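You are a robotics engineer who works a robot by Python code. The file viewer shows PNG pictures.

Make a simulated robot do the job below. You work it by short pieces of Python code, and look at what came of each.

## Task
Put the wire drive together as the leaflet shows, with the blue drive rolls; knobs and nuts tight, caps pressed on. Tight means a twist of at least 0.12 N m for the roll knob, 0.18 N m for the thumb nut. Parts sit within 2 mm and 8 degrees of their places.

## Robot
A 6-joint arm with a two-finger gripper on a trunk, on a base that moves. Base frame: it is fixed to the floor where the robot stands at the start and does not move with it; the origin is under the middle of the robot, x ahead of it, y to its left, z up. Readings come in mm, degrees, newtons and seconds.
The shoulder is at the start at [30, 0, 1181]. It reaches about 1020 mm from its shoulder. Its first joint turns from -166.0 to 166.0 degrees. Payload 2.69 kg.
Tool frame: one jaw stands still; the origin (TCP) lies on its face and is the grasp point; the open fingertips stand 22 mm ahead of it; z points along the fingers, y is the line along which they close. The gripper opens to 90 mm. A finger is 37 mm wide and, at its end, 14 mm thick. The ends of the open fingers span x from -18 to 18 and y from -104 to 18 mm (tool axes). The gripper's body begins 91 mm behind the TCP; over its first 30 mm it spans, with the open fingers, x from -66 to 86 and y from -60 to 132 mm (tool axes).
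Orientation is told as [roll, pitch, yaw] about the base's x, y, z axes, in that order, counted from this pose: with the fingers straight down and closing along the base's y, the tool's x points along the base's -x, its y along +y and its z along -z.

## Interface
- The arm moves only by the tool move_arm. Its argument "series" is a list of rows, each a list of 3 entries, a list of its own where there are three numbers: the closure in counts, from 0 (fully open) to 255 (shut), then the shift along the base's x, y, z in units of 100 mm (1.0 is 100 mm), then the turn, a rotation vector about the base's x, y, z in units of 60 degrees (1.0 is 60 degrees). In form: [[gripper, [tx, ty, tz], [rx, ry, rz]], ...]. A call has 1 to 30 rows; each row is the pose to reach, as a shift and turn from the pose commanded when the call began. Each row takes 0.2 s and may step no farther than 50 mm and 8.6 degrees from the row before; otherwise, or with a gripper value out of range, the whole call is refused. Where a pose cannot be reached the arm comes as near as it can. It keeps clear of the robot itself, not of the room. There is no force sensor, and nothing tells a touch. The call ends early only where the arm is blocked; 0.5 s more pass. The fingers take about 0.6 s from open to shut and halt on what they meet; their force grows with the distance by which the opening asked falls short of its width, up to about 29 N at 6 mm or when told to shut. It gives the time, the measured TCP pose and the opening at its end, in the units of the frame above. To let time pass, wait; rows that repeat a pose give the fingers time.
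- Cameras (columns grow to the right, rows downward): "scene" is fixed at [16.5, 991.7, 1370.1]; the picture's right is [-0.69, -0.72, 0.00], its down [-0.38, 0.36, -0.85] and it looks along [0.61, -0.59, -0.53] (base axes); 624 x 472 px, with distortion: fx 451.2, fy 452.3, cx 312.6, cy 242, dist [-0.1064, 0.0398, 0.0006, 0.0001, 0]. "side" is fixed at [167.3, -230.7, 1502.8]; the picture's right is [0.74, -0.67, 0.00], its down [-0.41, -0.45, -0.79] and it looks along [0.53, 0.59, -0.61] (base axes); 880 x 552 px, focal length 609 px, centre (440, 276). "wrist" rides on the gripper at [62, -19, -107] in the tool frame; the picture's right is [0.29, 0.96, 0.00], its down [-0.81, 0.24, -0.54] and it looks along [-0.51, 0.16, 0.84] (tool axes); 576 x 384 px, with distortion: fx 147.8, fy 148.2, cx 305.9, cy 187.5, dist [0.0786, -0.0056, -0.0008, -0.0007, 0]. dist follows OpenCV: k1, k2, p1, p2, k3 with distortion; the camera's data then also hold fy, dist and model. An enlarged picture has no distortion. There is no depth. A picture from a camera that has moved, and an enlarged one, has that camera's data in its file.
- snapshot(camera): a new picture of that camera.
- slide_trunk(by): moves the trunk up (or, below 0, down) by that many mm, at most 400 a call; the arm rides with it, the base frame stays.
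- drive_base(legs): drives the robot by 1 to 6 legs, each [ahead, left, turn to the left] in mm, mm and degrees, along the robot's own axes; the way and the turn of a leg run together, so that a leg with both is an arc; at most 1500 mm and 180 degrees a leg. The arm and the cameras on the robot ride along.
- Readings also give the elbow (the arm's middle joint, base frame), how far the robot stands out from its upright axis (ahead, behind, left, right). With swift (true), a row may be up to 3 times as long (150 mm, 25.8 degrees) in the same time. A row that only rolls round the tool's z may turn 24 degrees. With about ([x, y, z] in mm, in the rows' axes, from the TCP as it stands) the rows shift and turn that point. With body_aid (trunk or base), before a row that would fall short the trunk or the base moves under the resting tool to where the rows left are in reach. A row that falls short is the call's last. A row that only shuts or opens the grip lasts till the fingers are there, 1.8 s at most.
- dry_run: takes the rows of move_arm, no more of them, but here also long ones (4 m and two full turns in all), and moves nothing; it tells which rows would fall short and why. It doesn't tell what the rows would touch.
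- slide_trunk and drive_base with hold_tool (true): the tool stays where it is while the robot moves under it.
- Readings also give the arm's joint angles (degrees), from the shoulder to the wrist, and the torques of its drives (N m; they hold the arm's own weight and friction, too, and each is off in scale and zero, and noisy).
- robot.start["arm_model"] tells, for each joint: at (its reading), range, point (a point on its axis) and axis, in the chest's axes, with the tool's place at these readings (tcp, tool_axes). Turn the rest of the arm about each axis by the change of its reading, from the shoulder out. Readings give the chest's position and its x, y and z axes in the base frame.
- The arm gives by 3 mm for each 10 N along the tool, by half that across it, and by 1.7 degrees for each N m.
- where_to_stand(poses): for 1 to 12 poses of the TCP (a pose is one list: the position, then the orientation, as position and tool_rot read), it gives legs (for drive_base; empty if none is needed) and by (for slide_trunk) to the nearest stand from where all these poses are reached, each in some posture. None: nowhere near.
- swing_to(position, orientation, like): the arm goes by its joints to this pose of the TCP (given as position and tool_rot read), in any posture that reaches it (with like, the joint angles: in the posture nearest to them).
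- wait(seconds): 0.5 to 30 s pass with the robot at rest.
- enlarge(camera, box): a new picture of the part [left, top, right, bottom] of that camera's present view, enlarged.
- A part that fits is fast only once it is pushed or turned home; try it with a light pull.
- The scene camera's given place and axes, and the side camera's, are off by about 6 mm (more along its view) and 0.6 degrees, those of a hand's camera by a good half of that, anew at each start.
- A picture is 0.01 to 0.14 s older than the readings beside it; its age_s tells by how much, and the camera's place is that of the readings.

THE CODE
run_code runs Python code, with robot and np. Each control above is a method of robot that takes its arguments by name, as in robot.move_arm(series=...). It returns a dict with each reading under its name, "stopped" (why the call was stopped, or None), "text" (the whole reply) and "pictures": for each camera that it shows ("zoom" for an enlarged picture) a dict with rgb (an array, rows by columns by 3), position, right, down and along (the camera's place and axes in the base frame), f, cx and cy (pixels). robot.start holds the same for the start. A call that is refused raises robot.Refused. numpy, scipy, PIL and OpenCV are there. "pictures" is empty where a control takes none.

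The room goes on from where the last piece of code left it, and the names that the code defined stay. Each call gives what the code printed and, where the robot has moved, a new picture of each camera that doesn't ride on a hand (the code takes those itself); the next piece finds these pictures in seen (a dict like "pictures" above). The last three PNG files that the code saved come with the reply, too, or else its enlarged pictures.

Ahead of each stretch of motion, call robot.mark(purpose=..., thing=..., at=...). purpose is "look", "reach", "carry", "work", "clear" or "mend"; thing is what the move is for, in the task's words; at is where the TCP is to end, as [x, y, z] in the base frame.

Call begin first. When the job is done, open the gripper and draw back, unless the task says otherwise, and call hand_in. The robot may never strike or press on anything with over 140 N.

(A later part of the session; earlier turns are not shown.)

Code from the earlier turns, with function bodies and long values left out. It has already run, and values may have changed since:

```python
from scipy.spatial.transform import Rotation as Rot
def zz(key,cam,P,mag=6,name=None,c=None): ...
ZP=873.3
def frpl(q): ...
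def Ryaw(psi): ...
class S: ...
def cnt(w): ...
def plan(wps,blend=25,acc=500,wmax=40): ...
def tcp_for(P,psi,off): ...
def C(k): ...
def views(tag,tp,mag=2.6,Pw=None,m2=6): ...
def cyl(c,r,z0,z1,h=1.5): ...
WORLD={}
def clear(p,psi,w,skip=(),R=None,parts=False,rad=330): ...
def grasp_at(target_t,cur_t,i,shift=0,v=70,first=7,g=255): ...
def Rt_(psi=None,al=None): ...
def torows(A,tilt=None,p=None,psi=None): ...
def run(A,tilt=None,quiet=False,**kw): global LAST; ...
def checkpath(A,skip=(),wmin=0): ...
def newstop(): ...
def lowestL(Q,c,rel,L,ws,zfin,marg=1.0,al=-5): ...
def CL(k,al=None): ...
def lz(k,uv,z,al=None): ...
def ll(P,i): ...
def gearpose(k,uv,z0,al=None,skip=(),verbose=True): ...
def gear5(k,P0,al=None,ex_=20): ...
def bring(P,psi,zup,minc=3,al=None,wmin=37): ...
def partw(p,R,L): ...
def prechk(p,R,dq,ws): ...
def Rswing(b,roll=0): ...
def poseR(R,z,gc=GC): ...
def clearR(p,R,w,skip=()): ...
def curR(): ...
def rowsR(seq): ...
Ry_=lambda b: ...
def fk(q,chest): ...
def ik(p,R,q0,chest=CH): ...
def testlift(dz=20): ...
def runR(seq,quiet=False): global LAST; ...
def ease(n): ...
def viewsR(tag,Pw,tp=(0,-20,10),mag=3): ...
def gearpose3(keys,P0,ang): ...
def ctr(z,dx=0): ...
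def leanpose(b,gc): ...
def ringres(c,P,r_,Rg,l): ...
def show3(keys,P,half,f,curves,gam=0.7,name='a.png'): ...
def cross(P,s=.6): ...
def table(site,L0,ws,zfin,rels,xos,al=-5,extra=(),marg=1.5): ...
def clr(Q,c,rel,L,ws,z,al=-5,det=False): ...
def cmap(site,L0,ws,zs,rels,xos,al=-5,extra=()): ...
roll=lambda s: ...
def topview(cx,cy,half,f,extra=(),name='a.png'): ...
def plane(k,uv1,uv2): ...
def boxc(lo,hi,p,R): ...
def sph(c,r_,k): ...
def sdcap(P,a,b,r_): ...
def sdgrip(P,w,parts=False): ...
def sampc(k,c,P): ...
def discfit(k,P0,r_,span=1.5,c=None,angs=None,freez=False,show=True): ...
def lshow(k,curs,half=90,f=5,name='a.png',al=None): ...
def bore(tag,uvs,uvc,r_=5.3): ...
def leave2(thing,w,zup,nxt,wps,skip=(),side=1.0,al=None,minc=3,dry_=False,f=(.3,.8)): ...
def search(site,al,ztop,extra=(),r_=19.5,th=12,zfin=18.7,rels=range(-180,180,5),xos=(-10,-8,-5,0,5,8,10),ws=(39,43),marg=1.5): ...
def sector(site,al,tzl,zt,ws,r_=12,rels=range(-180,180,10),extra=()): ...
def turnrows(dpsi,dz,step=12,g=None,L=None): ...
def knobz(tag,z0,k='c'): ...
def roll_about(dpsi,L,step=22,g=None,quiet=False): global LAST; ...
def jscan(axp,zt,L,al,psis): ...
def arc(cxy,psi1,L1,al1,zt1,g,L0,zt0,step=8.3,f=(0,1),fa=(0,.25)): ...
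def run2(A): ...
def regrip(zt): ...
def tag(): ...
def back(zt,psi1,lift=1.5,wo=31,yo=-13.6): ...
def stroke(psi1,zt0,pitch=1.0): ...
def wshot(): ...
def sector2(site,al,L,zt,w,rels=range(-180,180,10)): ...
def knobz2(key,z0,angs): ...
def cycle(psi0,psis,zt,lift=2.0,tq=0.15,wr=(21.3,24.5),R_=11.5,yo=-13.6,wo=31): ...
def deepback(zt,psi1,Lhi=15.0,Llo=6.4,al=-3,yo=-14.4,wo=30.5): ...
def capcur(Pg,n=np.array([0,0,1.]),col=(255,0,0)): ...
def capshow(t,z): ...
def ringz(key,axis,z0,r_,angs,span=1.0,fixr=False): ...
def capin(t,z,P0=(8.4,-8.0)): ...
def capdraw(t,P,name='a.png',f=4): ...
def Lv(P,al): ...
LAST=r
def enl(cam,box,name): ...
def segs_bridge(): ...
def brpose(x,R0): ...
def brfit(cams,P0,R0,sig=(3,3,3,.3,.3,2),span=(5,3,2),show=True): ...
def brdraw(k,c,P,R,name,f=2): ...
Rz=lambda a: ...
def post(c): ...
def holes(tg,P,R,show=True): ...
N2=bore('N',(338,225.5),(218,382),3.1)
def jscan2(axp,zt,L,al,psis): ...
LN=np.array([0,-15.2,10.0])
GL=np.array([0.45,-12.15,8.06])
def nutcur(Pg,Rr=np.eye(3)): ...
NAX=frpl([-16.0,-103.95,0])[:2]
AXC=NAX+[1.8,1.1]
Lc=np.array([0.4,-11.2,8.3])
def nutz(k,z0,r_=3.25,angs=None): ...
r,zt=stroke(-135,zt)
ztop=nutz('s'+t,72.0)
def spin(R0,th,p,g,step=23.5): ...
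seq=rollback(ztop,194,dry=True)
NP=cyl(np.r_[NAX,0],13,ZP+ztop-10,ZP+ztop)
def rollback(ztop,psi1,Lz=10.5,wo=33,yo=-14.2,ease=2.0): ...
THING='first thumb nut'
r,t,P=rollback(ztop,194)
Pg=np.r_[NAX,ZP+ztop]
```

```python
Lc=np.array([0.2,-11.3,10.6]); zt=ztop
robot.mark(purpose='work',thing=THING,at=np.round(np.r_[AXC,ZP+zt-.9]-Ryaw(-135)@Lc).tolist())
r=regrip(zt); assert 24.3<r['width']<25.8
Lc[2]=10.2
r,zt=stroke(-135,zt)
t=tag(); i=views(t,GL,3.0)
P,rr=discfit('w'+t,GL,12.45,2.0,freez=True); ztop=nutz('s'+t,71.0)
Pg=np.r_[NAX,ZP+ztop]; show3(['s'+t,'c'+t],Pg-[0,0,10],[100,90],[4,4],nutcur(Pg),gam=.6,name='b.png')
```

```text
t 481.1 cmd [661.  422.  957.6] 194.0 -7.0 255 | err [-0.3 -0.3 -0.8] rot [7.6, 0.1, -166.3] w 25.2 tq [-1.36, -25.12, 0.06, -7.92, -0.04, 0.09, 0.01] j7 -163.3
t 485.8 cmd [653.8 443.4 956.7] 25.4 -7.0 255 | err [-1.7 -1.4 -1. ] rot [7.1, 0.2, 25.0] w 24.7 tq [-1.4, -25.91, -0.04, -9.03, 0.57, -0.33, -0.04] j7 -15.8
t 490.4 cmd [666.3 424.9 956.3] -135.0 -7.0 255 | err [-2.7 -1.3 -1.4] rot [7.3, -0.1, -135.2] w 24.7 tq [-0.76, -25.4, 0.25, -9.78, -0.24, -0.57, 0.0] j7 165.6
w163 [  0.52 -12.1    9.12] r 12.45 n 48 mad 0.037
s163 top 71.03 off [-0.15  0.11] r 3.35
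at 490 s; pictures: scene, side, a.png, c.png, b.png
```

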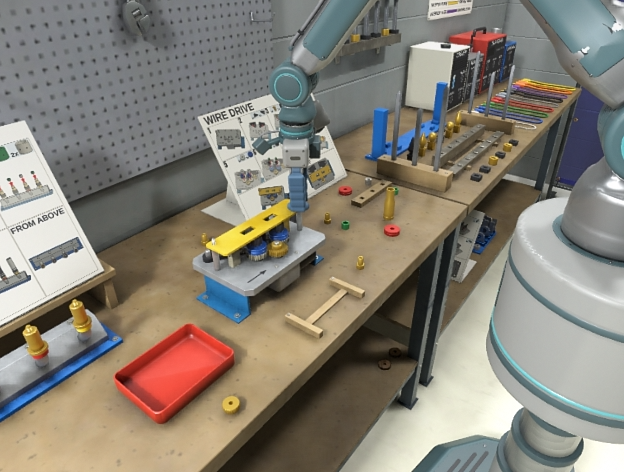

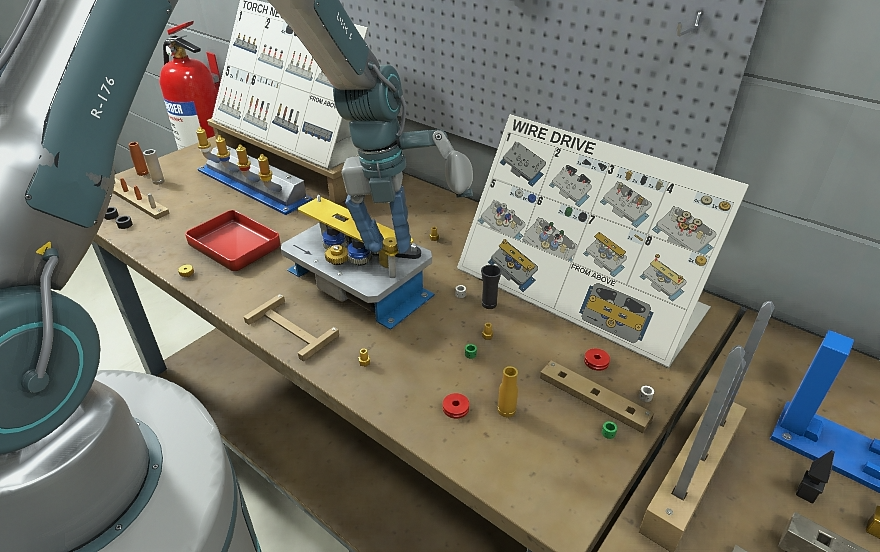

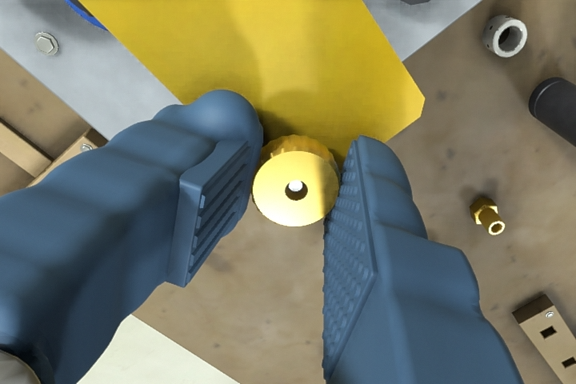

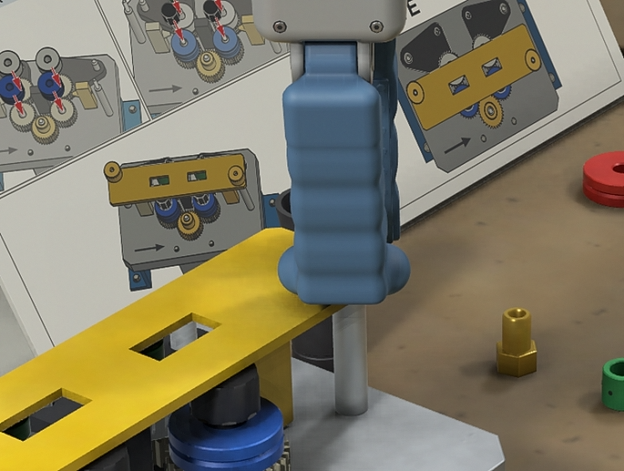

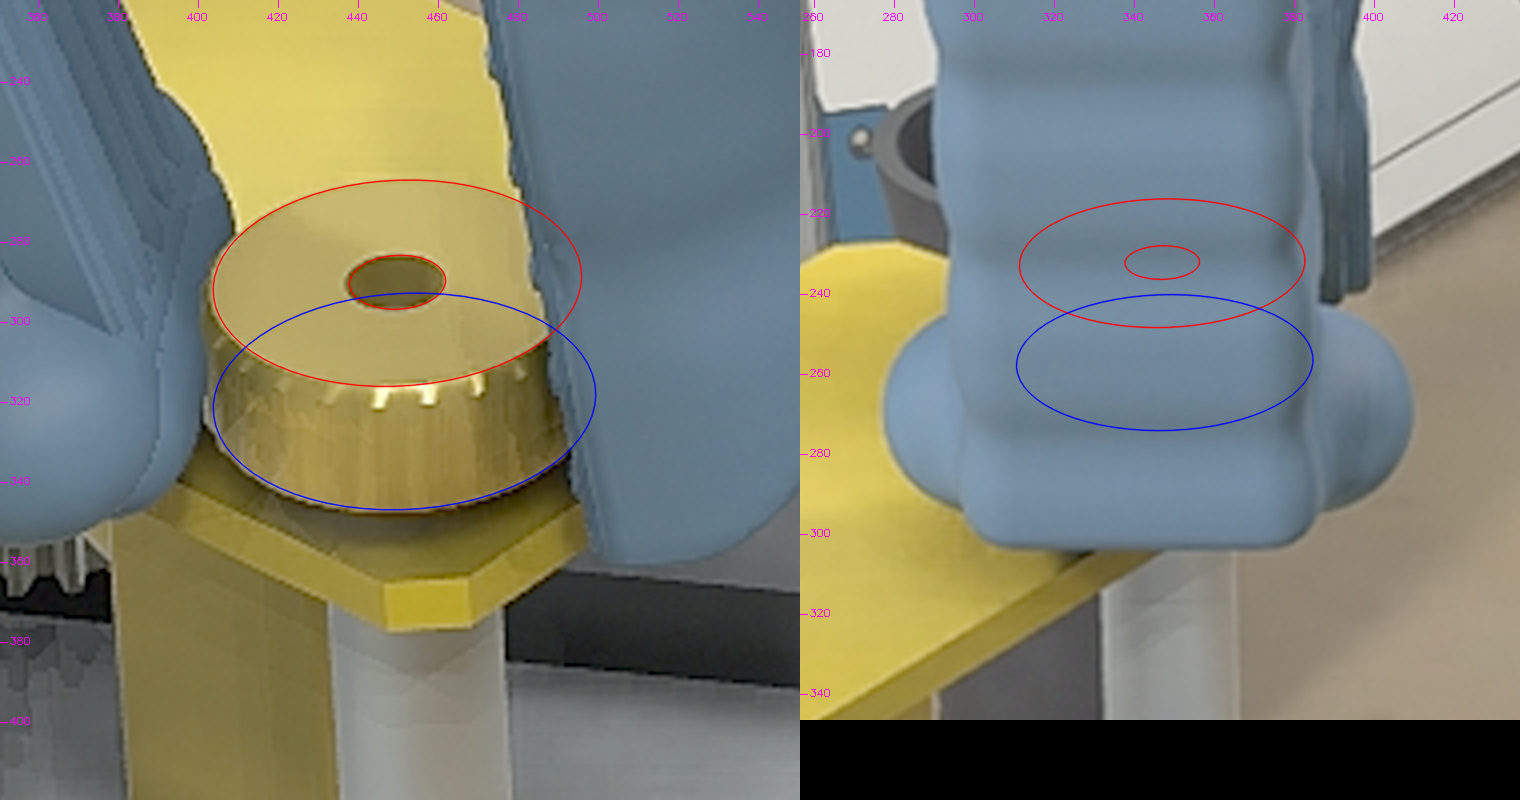

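```python
r,t,P=rollback(ztop,194,Lz=11.2,ease=0.8)
assert abs(P[0])<2 and abs(P[1]+14.6)<1.8 and 7<P[2]<11.5
Lc=np.array([0.2,-11.3,10.6]); zt=ztop
robot.mark(purpose='work',thing=THING,at=np.round(np.r_[AXC,ZP+zt-.9]-Ryaw(-135)@Lc).tolist())
r=regrip(zt); assert 24.3<r['width']<25.8
Lc[2]=10.2
for ps in (-30,-135):
    r,zt=stroke(ps,zt)
    if r['joint torques'][6]>0.15 or r['width']<24: print('torque rises or grip lost'); break
t=tag(); i=views(t,GL,3.0)
P,rr=discfit('w'+t,GL,12.45,2.0,freez=True); ztop=nutz('s'+t,70.1)
Pg=np.r_[NAX,ZP+ztop]; show3(['s'+t,'c'+t],Pg-[0,0,10],[100,90],[4,4],nutcur(Pg),gam=.6,name='b.png')
```

```text
t 495.9 err [-1.8  0.3 -2.2] [-0.68 -0.17 -0.1 ] w 32.8 tq [-0.61, -26.12, 0.13, -8.55, -0.23, -0.02, 0.05] q [-21.2, 41.0, 0.0, 100.2, -11.8, 40.2, -163.6]
w164 [  0.69 -15.11   9.23] r 12.45 n 48 mad 0.066
t 496.6 cmd [661.  422.  956.7] 194.0 -7.0 255 | err [-1.8 -1.2 -0.8] rot [7.7, 0.0, -166.1] w 25.3 tq [-0.15, -26.08, 0.13, -8.41, 0.02, -0.03, -0.06] j7 -163.3
t 502.6 cmd [664.2 442.7 955.7] -30.0 -7.0 255 | err [-1.7 -1.1 -2. ] rot [7.3, 0.2, -30.2] w 24.9 tq [-0.02, -25.33, 0.16, -10.0, 0.04, -1.07, -0.05] j7 40.7
t 505.7 cmd [666.3 424.9 955.4] -135.0 -7.0 255 | err [-2.  -2.  -1.3] rot [7.2, -0.2, -135.0] w 24.9 tq [-0.48, -24.96, 0.07, -8.49, -0.08, -0.02, 0.01] j7 165.4
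w165 [  0.42 -12.13   8.91] r 12.45 n 48 mad 0.035
s165 top 70.16 off [-0.15  0.11] r 3.34
at 506 s; pictures: scene, side, a.png, c.png, b.png
```

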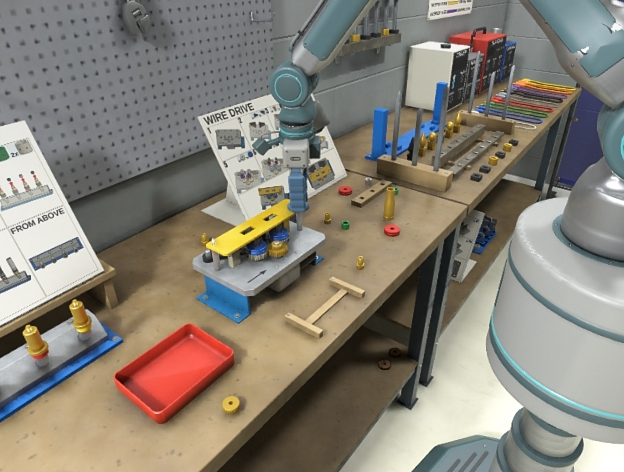

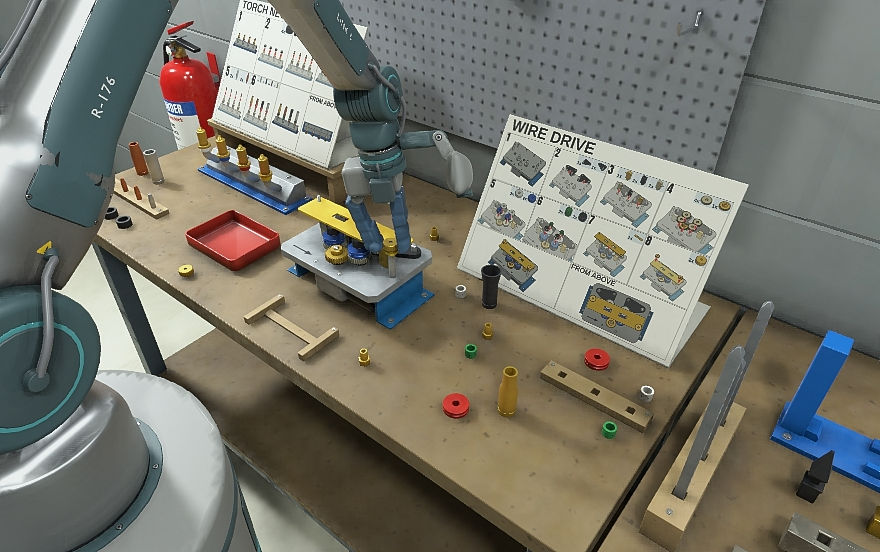

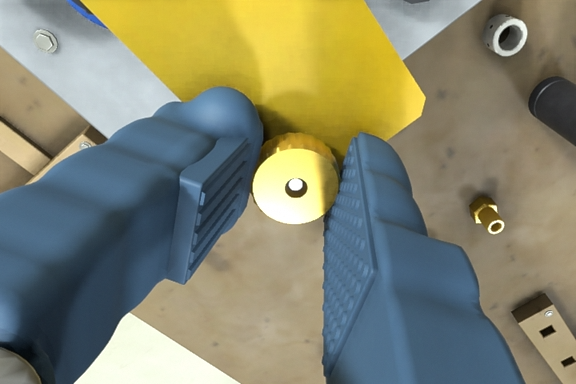

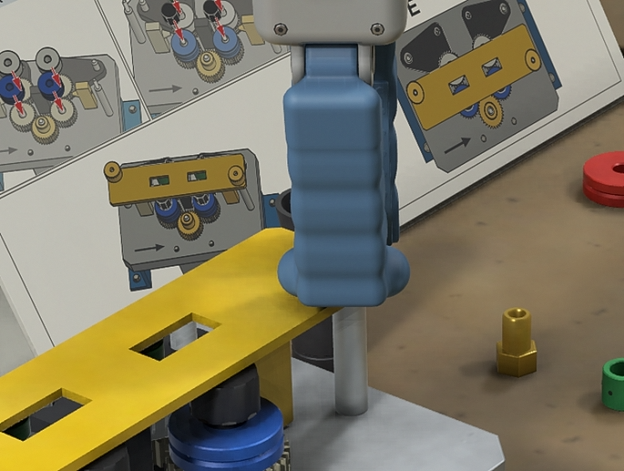

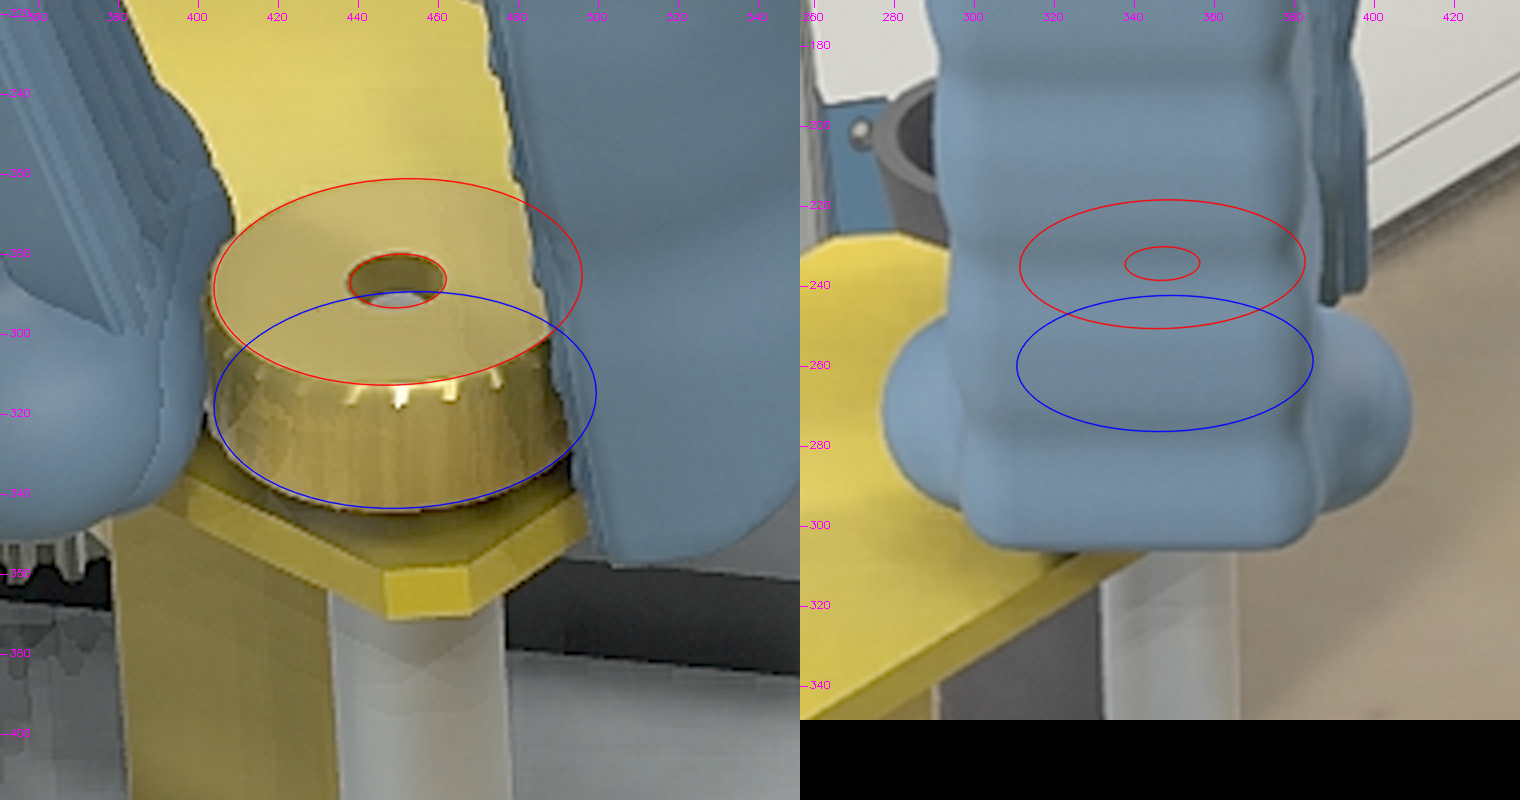

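```python
r,t,P=rollback(ztop,194,Lz=11.4,ease=0.8)
assert abs(P[0])<2 and abs(P[1]+14.6)<1.8 and 7.5<P[2]<11.5
Lc=np.array([0.2,-11.3,10.6]); zt=ztop
robot.mark(purpose='work',thing=THING,at=np.round(np.r_[AXC,ZP+zt-.3]-Ryaw(60)@Lc).tolist())
r=regrip(zt); assert 24.3<r['width']<25.8
Lc[2]=10.1
for ps in (95,70,45):
    r,zt=stroke(ps,zt)
    if r['joint torques'][6]>0.15 or r['width']<24: print('torque rises or grip lost'); break
t=tag(); i=views(t,GL,3.0)
P,rr=discfit('w'+t,GL,12.45,2.0,freez=True); ztop=nutz('s'+t,69.9)
Pg=np.r_[NAX,ZP+ztop]; show3(['s'+t,'c'+t],Pg-[0,0,10],[100,90],[4,4],nutcur(Pg),gam=.6,name='b.png')
```

```text
t 511.4 err [-2.3 -0.1 -0.4] [-0.61 -0.05  0.1 ] w 32.6 tq [-0.69, -25.49, 0.06, -8.65, -0.18, -0.03, 0.05] q [-21.3, 41.1, 0.0, 100.1, -11.7, 40.2, -163.8]
w166 [  0.15 -14.22   9.77] r 12.45 n 48 mad 0.079
t 512.1 cmd [661.  422.  955.8] 194.0 -7.0 255 | err [-0.5  0.1 -0.9] rot [7.6, -0.1, -166.0] w 25.3 tq [-1.23, -26.44, 0.2, -8.53, 0.03, -0.26, 0.0] j7 -163.5
t 515.1 cmd [647.1 432.3 955. ] 95.0 -7.0 255 | err [-0.8 -1.9 -1.6] rot [7.2, 0.2, 94.7] w 24.6 tq [-2.81, -26.34, 0.19, -8.35, 0.99, 0.32, -0.05] j7 -77.3
t 516.4 cmd [647.9 437.1 955. ] 70.0 -7.0 255 | err [-2.1 -1.2 -1.1] rot [7.2, -0.1, 70.3] w 24.6 tq [-2.31, -26.51, 0.14, -8.95, 0.83, -0.27, 0.16] j7 -56.7
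torque rises or grip lost
w167 [  0.4  -12.16   8.52] r 12.45 n 48 mad 0.038
s167 top 69.82 off [-0.13  0.1 ] r 3.35
at 516 s; pictures: scene, side, a.png, c.png, b.png
```

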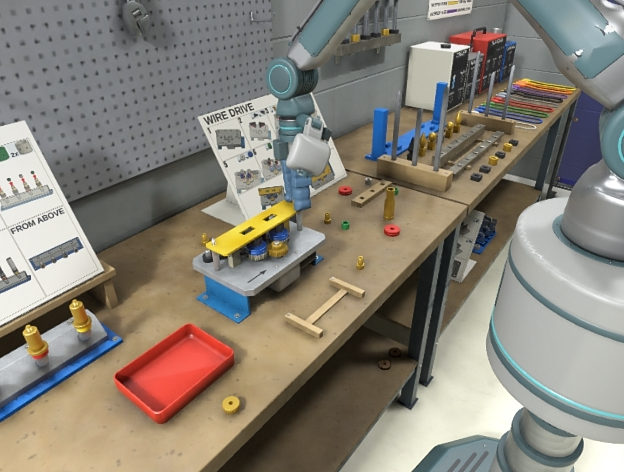

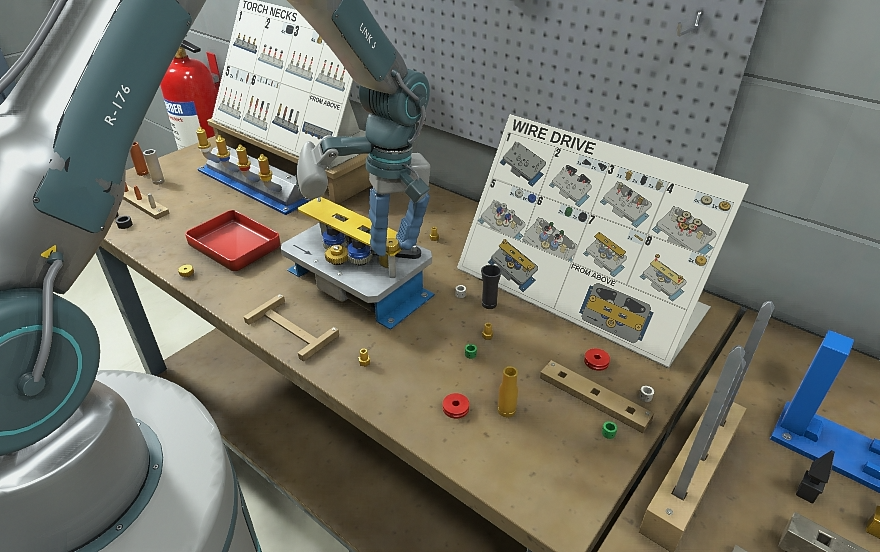

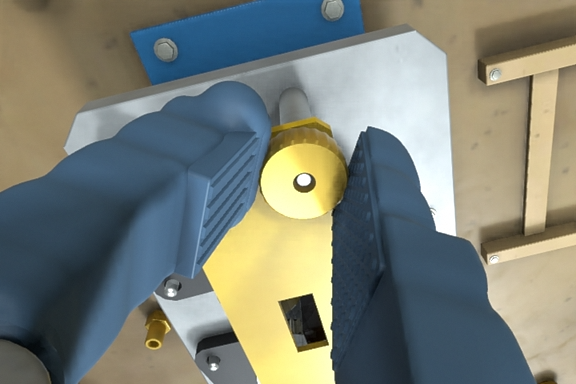

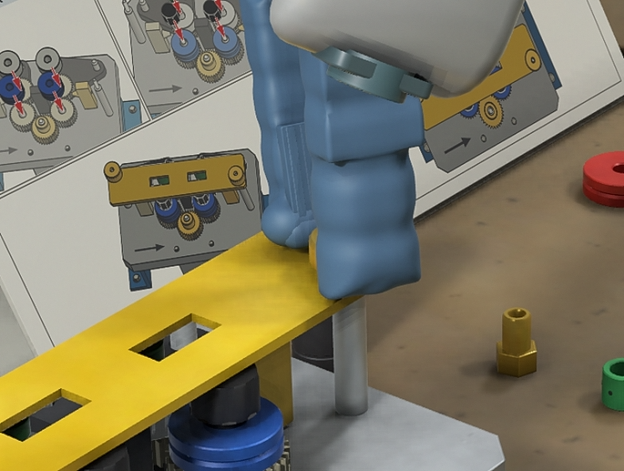

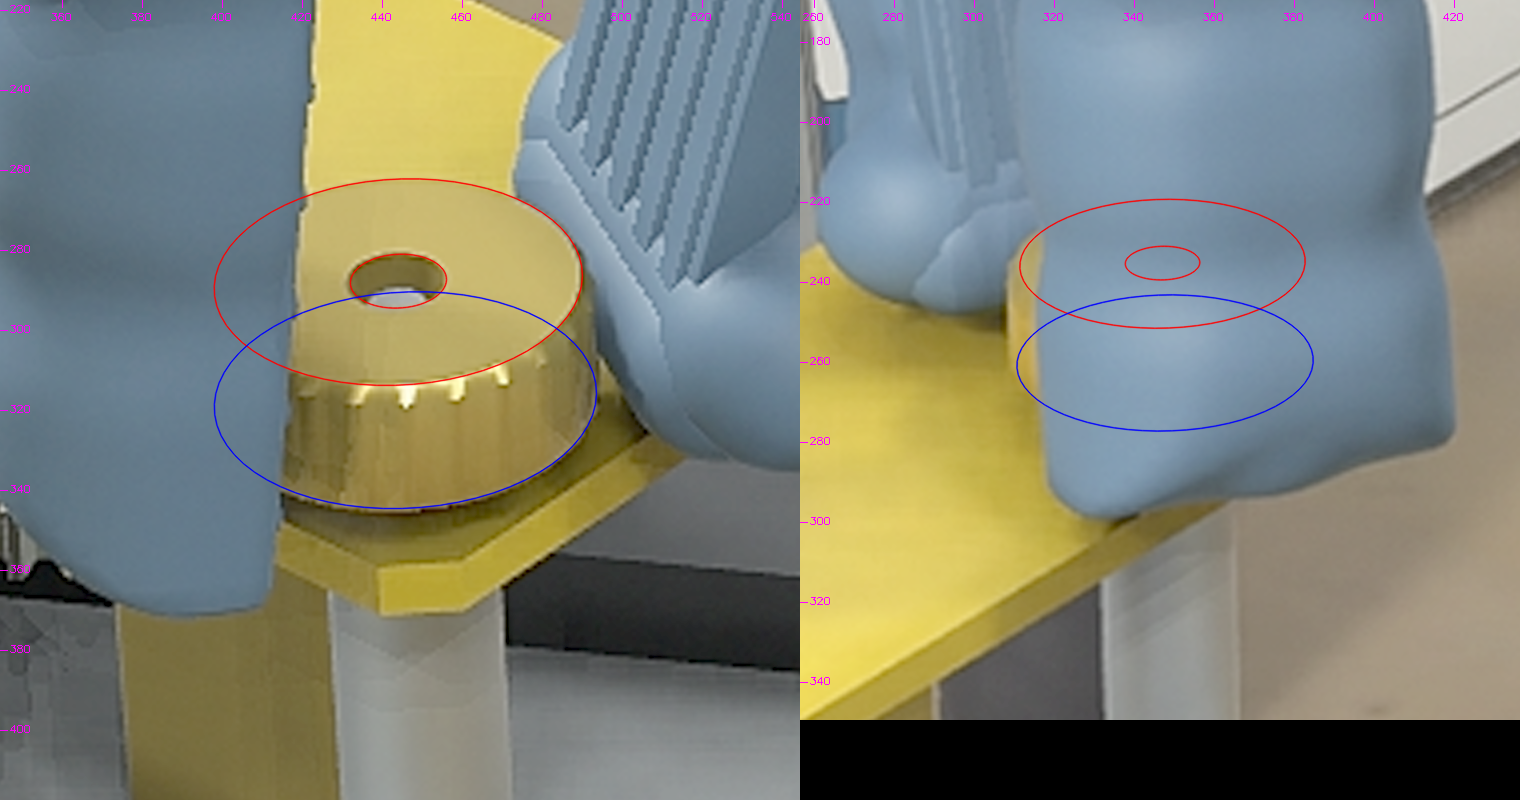

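```python
AXC=AXC+[-0.2,0.5]
robot.mark(purpose='work',thing=THING,at=np.round(np.r_[AXC,ZP+zt]-Ryaw(50)@Lc).tolist())
tA=t
r,zt=stroke(56,zt)
t=tag(); i=views(t,GL,3.0)
P,rr=discfit('w'+t,GL,12.45,2.0,freez=True); ztop=nutz('s'+t,69.9)
show3(['s'+tA,'s'+t],Pg-[0,0,5],[70,70],[5,5],[],gam=.6,name='b.png')
```

```text
t 517.4 cmd [649.  440.  954.9] 56.0 -7.0 255 | err [-1.3 -2.3  0.4] rot [7.3, -0.1, 56.5] w 25.3 tq [-1.87, -26.0, 0.06, -7.43, 0.93, 0.4, 0.28] j7 -44.8
w168 [  1.16 -12.23   8.93] r 12.45 n 48 mad 0.038
s168 top 69.81 off [-0.14  0.1 ] r 3.35
at 517 s; pictures: scene, side, a.png, c.png, b.png
```

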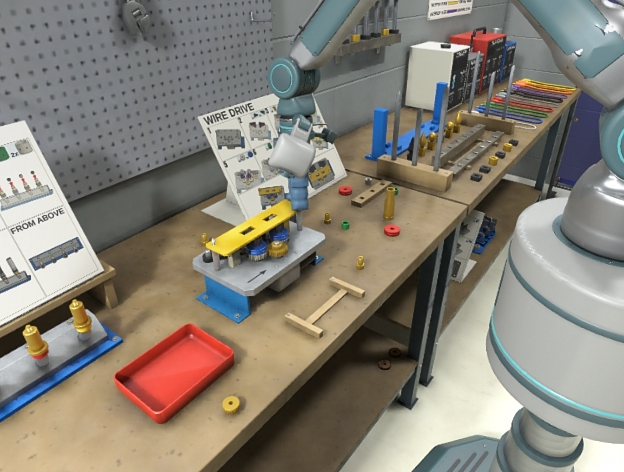

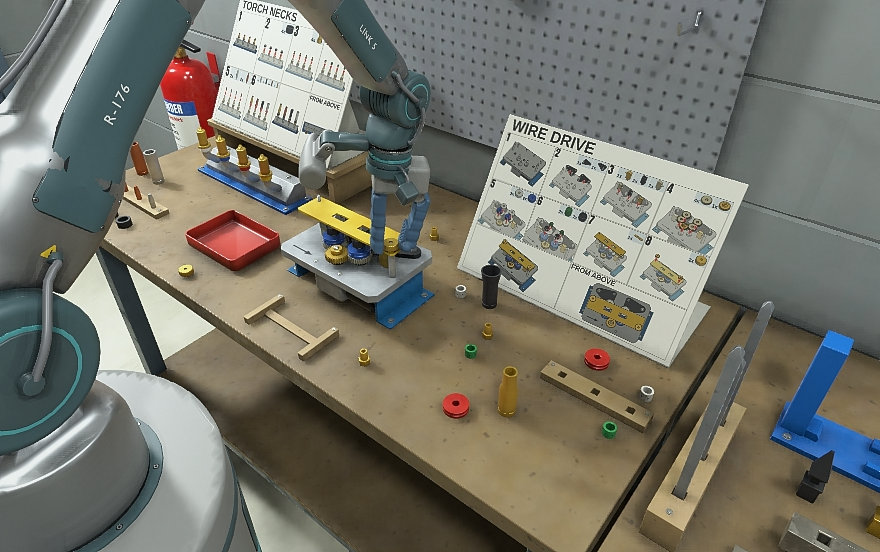

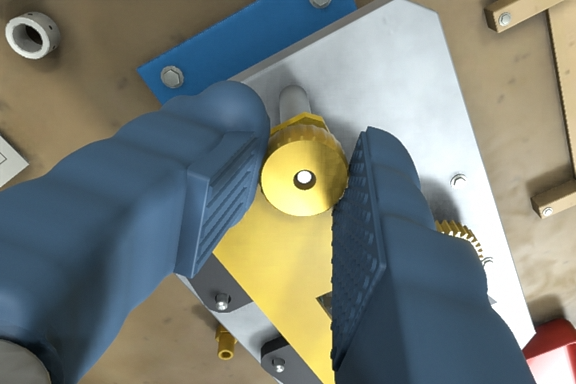

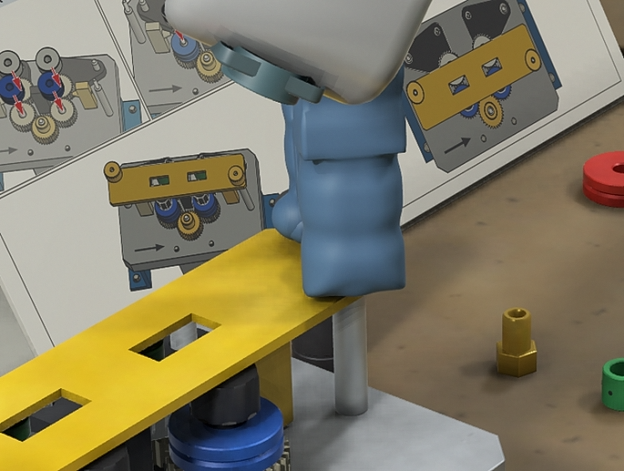

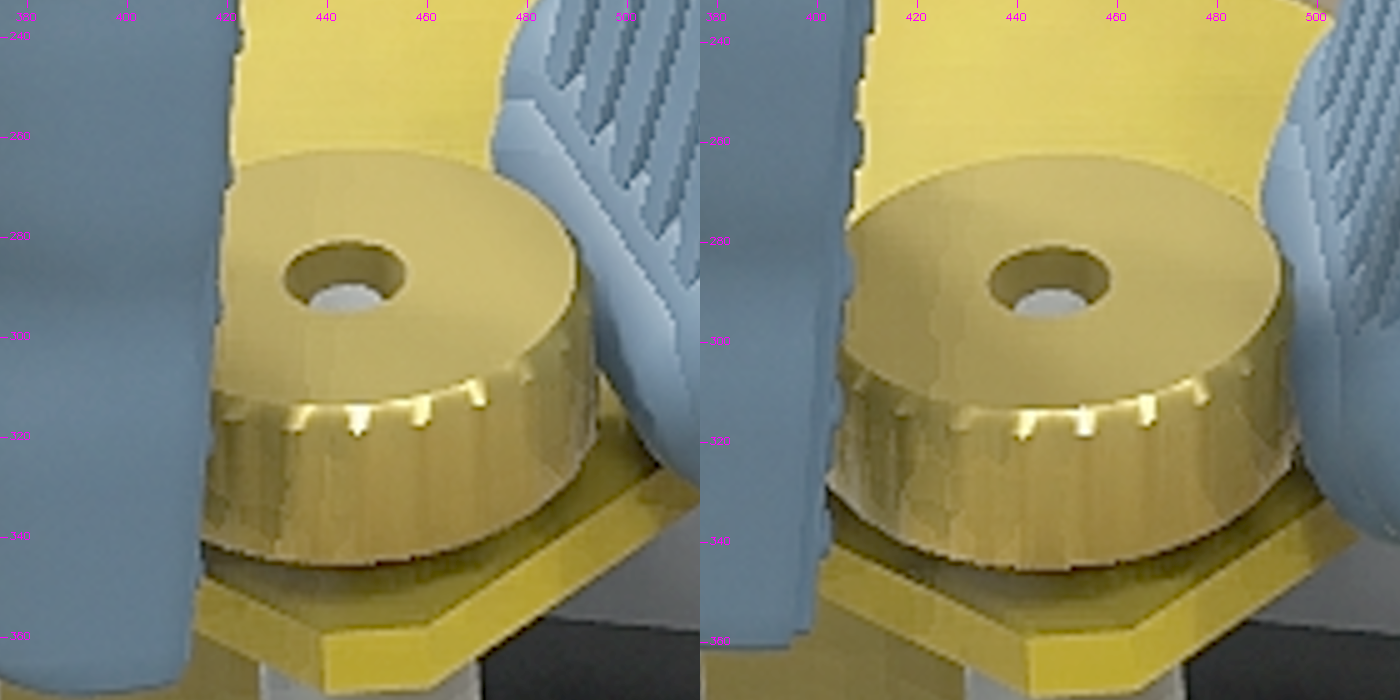

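```python
robot.mark(purpose='work',thing=THING,at=np.round(np.r_[AXC,ZP+zt]-Ryaw(42)@Lc).tolist())
tA=t
r,zt=stroke(42,zt-0.3)
t=tag(); i=views(t,GL,3.0)
P,rr=discfit('w'+t,GL,12.45,2.0,freez=True); ztop=nutz('s'+t,69.9)
show3(['s'+tA,'s'+t],Pg-[0,0,5],[70,70],[5,5],[],gam=.6,name='b.png')
```

```text
t 518.2 cmd [650.8 442.1 954.6] 42.0 -7.0 255 | err [-1.4 -1.   0.2] rot [7.4, 0.1, 42.3] w 26.1 tq [0.3, -25.57, -0.03, -7.58, 0.49, -0.02, 0.13] j7 -32.3
w169 [  1.34 -12.51   9.26] r 12.45 n 48 mad 0.035
s169 top 69.81 off [-0.13  0.1 ] r 3.35
at 518 s; pictures: scene, side, a.png, c.png, b.png
```

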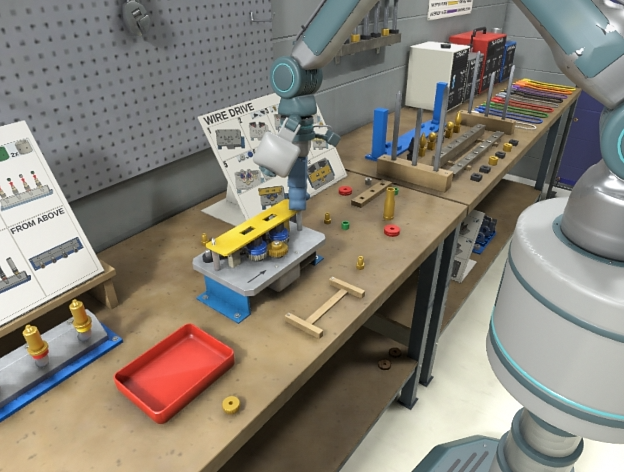

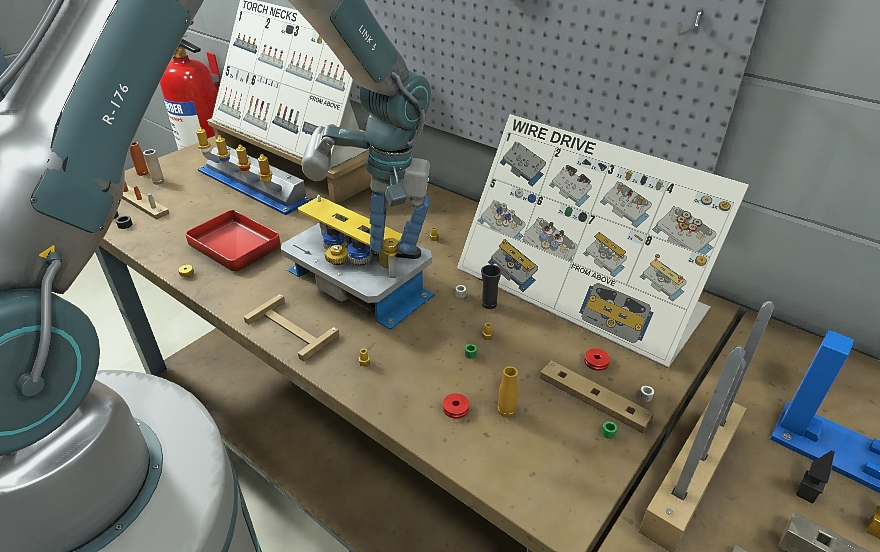

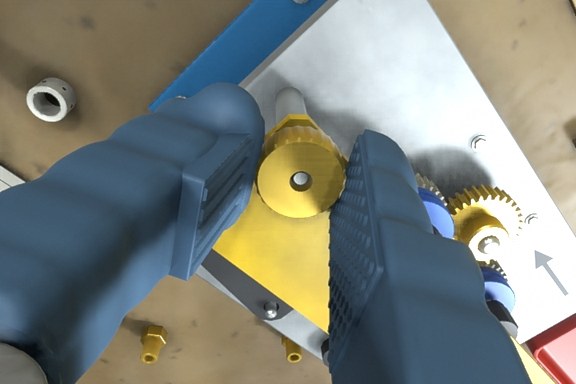

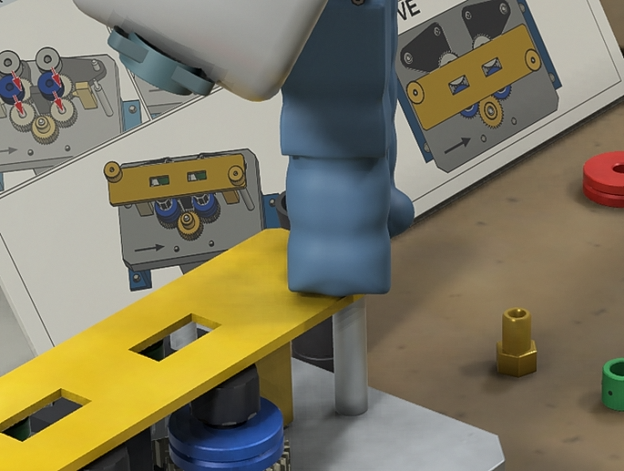

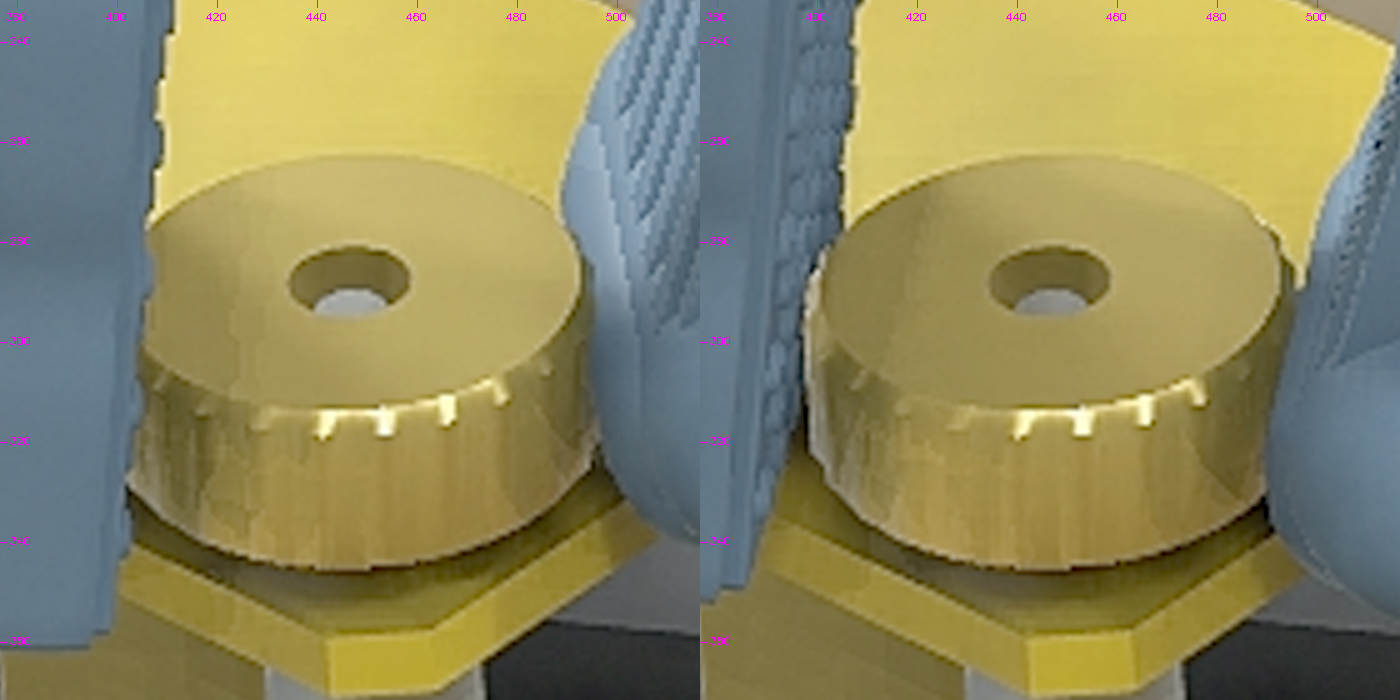

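```python
WORLD['on_nR']=cyl(np.r_[NAX,0],13,ZP+56,ZP+69.8)
psN=209; HN=tcp_for(N2,psN,LN)+[2.0,0.8,26]
wps=[([535,600,985],135,cnt(33.5),220,60),([HN[0]+6,HN[1]-10,905],200,cnt(33.5),220,30),(HN,psN,cnt(33.5),130)]
g=cnt(33.5); g0=S.g; S.g=g; p0=S.p.copy(); S.p=p0+[0,0,1.2]; up=S.p+Ryaw(S.psi)@[0,2.8,0]
A=plan([(up+[0,0,5],S.psi,g,50,2.5),([up[0],up[1],995],S.psi,g,200,22)]+wps); A=np.vstack([np.r_[S.p,S.psi,g],np.r_[S.p,S.psi,g],A]); S.p=p0; S.g=g0
print(checkpath(A[2:],skip=('on_nR','on_br')),checkpath(A[4:][1:],skip=('on_br',))); print(A[:8].round(0))
print([clear(HN-[0,0,dz],psN,33.5,skip=('nut2',),R=Rt_(psN,-7)) for dz in (0,25)])
print([clear(a[:3],a[3],33.5,R=Rt_(a[3],-7))[0] for a in A[2:9]])
print(robot.dry_run(series=torows(A[:30]))['text'],len(A))
```

```text
path 24 rows [(3.0, 'pins', 2, [650.0, 443.0, 959.0, 42.0]), (99,)]
path 21 rows [(9.8, 'on_nR', 2, [639.0, 458.0, 974.0, 51.0]), (99,)]
3.0 9.8
[[651. 442. 956.  42. 160.]
 [651. 442. 956.  42. 160.]
 [649. 444. 964.  42. 160.]
 [647. 447. 989.  44. 160.]
 [637. 461. 994.  52. 160.]
 [627. 474. 993.  60. 160.]
 [617. 487. 992.  68. 160.]
 [608. 501. 991.  76. 160.]]
[[(30.1, 'tray', 0), (99, '', 0)], [(27.9, 'tray', 0), (72.3, 'plate', 1)]]
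[(3.6, 'on_nR', 0), (23.1, 'on_nR', 2), (25.8, 'on_nR', 2), (25.0, 'on_nR', 2), (27.5, 'on_nR', 2), (38.1, 'on_nR', 2), (99, '', 0)]
every row is in reach 26
at 518 s; pictures: scene, side
```

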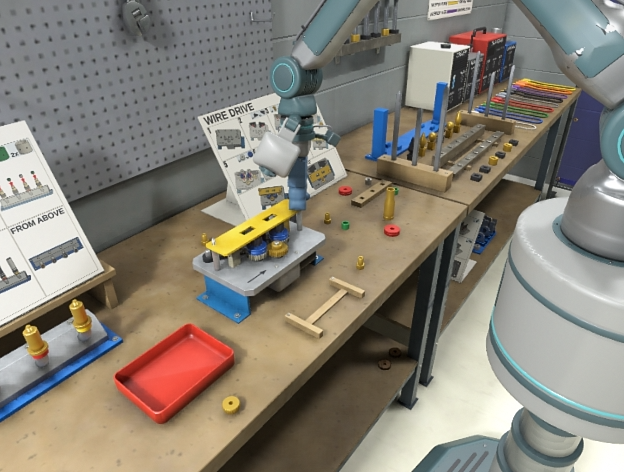

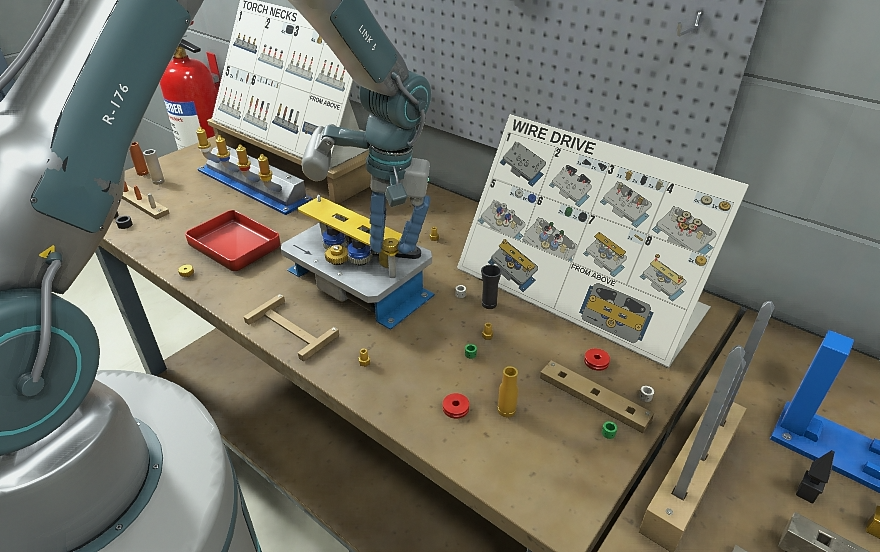

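```python
THING='second thumb nut'
robot.mark(purpose='clear',thing='first thumb nut',at=np.round(A[3,:3]).tolist())
run([np.r_[S.p,S.psi,g]],quiet=True)
robot.mark(purpose='reach',thing=THING,at=np.round(HN).tolist())
r=run(A[2:])
t=tag(); i=views(t,LN+[0,0,25],2.6)
zact=LAST['position'][2]-814.0; print(zact)
P,rr=discfit('w'+t,[0,-15.2,zact],12.45,2.5,freez=True); Pb,rb=discfit('w'+t,[P[0],P[1],zact],12.45,1.0)
zz('sBr2','side',frpl([0,0,56]),4,'b.png'); zz('sNR','side',np.r_[NAX,ZP+70],6,'c.png'); nutz('sNR',69.8)
```

```text
t 524.3 cmd [437.4 766.1 849.9] 209.0 -7.0 160 | err [-1.8 -1.5  0.6] rot [7.5, -0.2, -151.1] w 34.0 tq [0.22, -29.47, 0.0, -8.25, 0.01, 0.2, -0.02] j7 -140.0
36.5
w170 [  1.88 -16.41  35.43] r 12.45 n 48 mad 0.059
w170 [  1.44 -16.26  36.5 ] r 12.54 n 48 mad 0.059
sNR top 69.82 off [-0.14  0.11] r 3.34
at 524 s; pictures: scene, side, a.png, b.png, c.png
```

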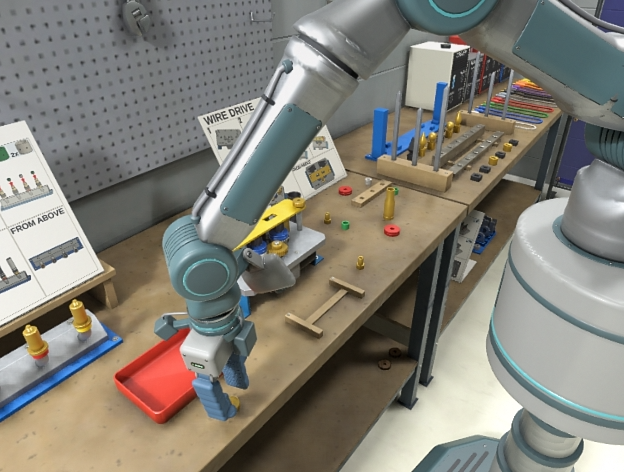

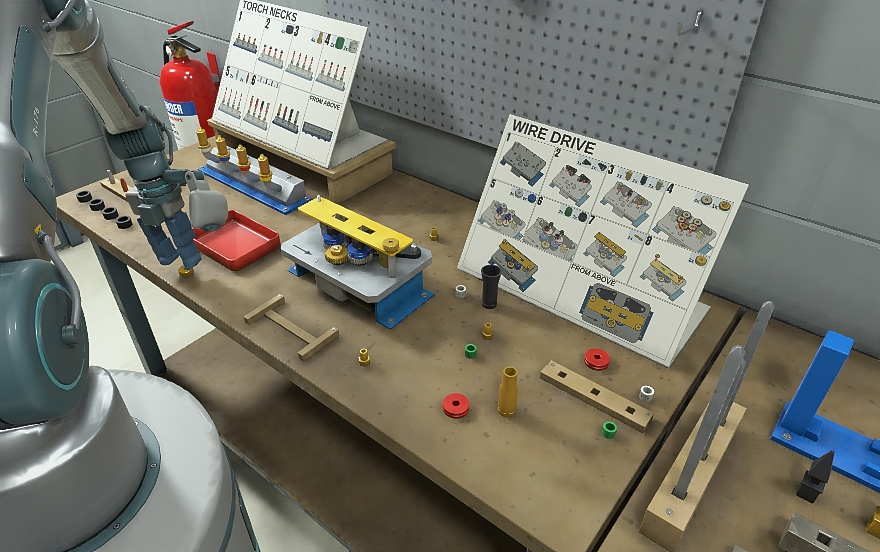

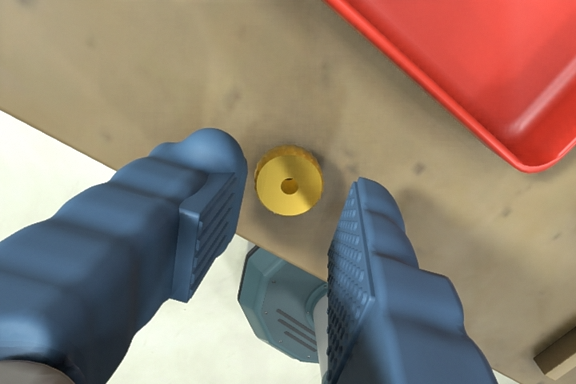

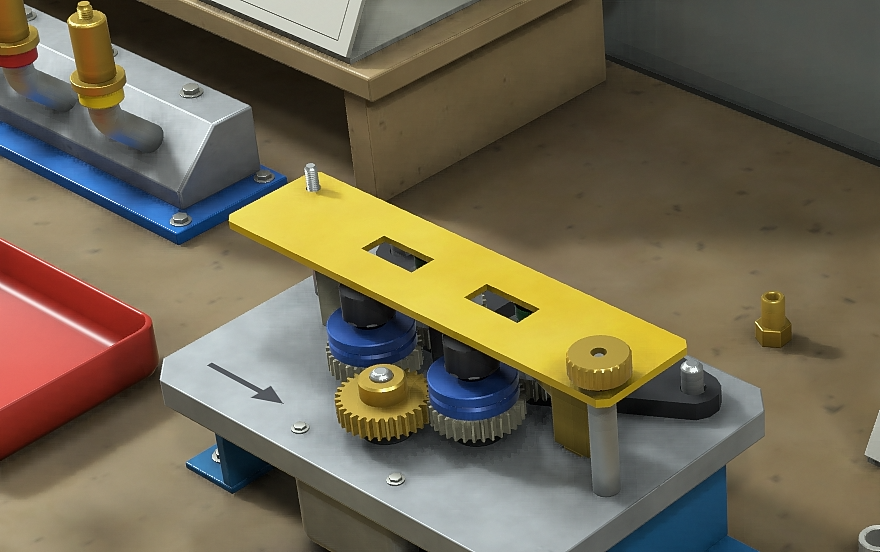

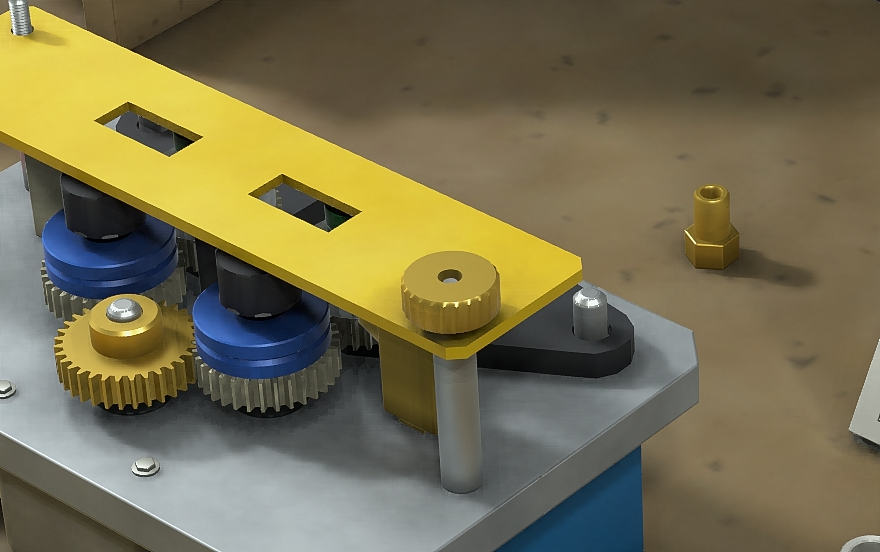

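```python
A=grasp_at([0.5,-15.2,11.0],[1.7,-16.3,35.9],i,shift=3.3,v=70,first=7)
robot.mark(purpose='reach',thing=THING,at=np.round(A[-1,:3]).tolist())
r=run(A)
t=tag(); i=views(t,[0,-11.7,10],3.0)
zact=LAST['position'][2]-814.0; print(zact)
P,rr=discfit('w'+t,[0,-11.7,zact],12.45,2.0,freez=True)
```

```text
t 526.1 cmd [436.3 770.5 825. ] 209.0 -7.0 255 | err [-1.4 -1.  -1.8] rot [7.5, -0.3, -151.1] w 24.7 tq [-0.37, -30.57, 0.24, -7.69, -0.13, 0.12, 0.03] j7 -139.5
9.200000000000045
w171 [  0.37 -12.11   8.62] r 12.45 n 48 mad 0.046
at 526 s; pictures: scene, side, a.png, b.png, c.png
```

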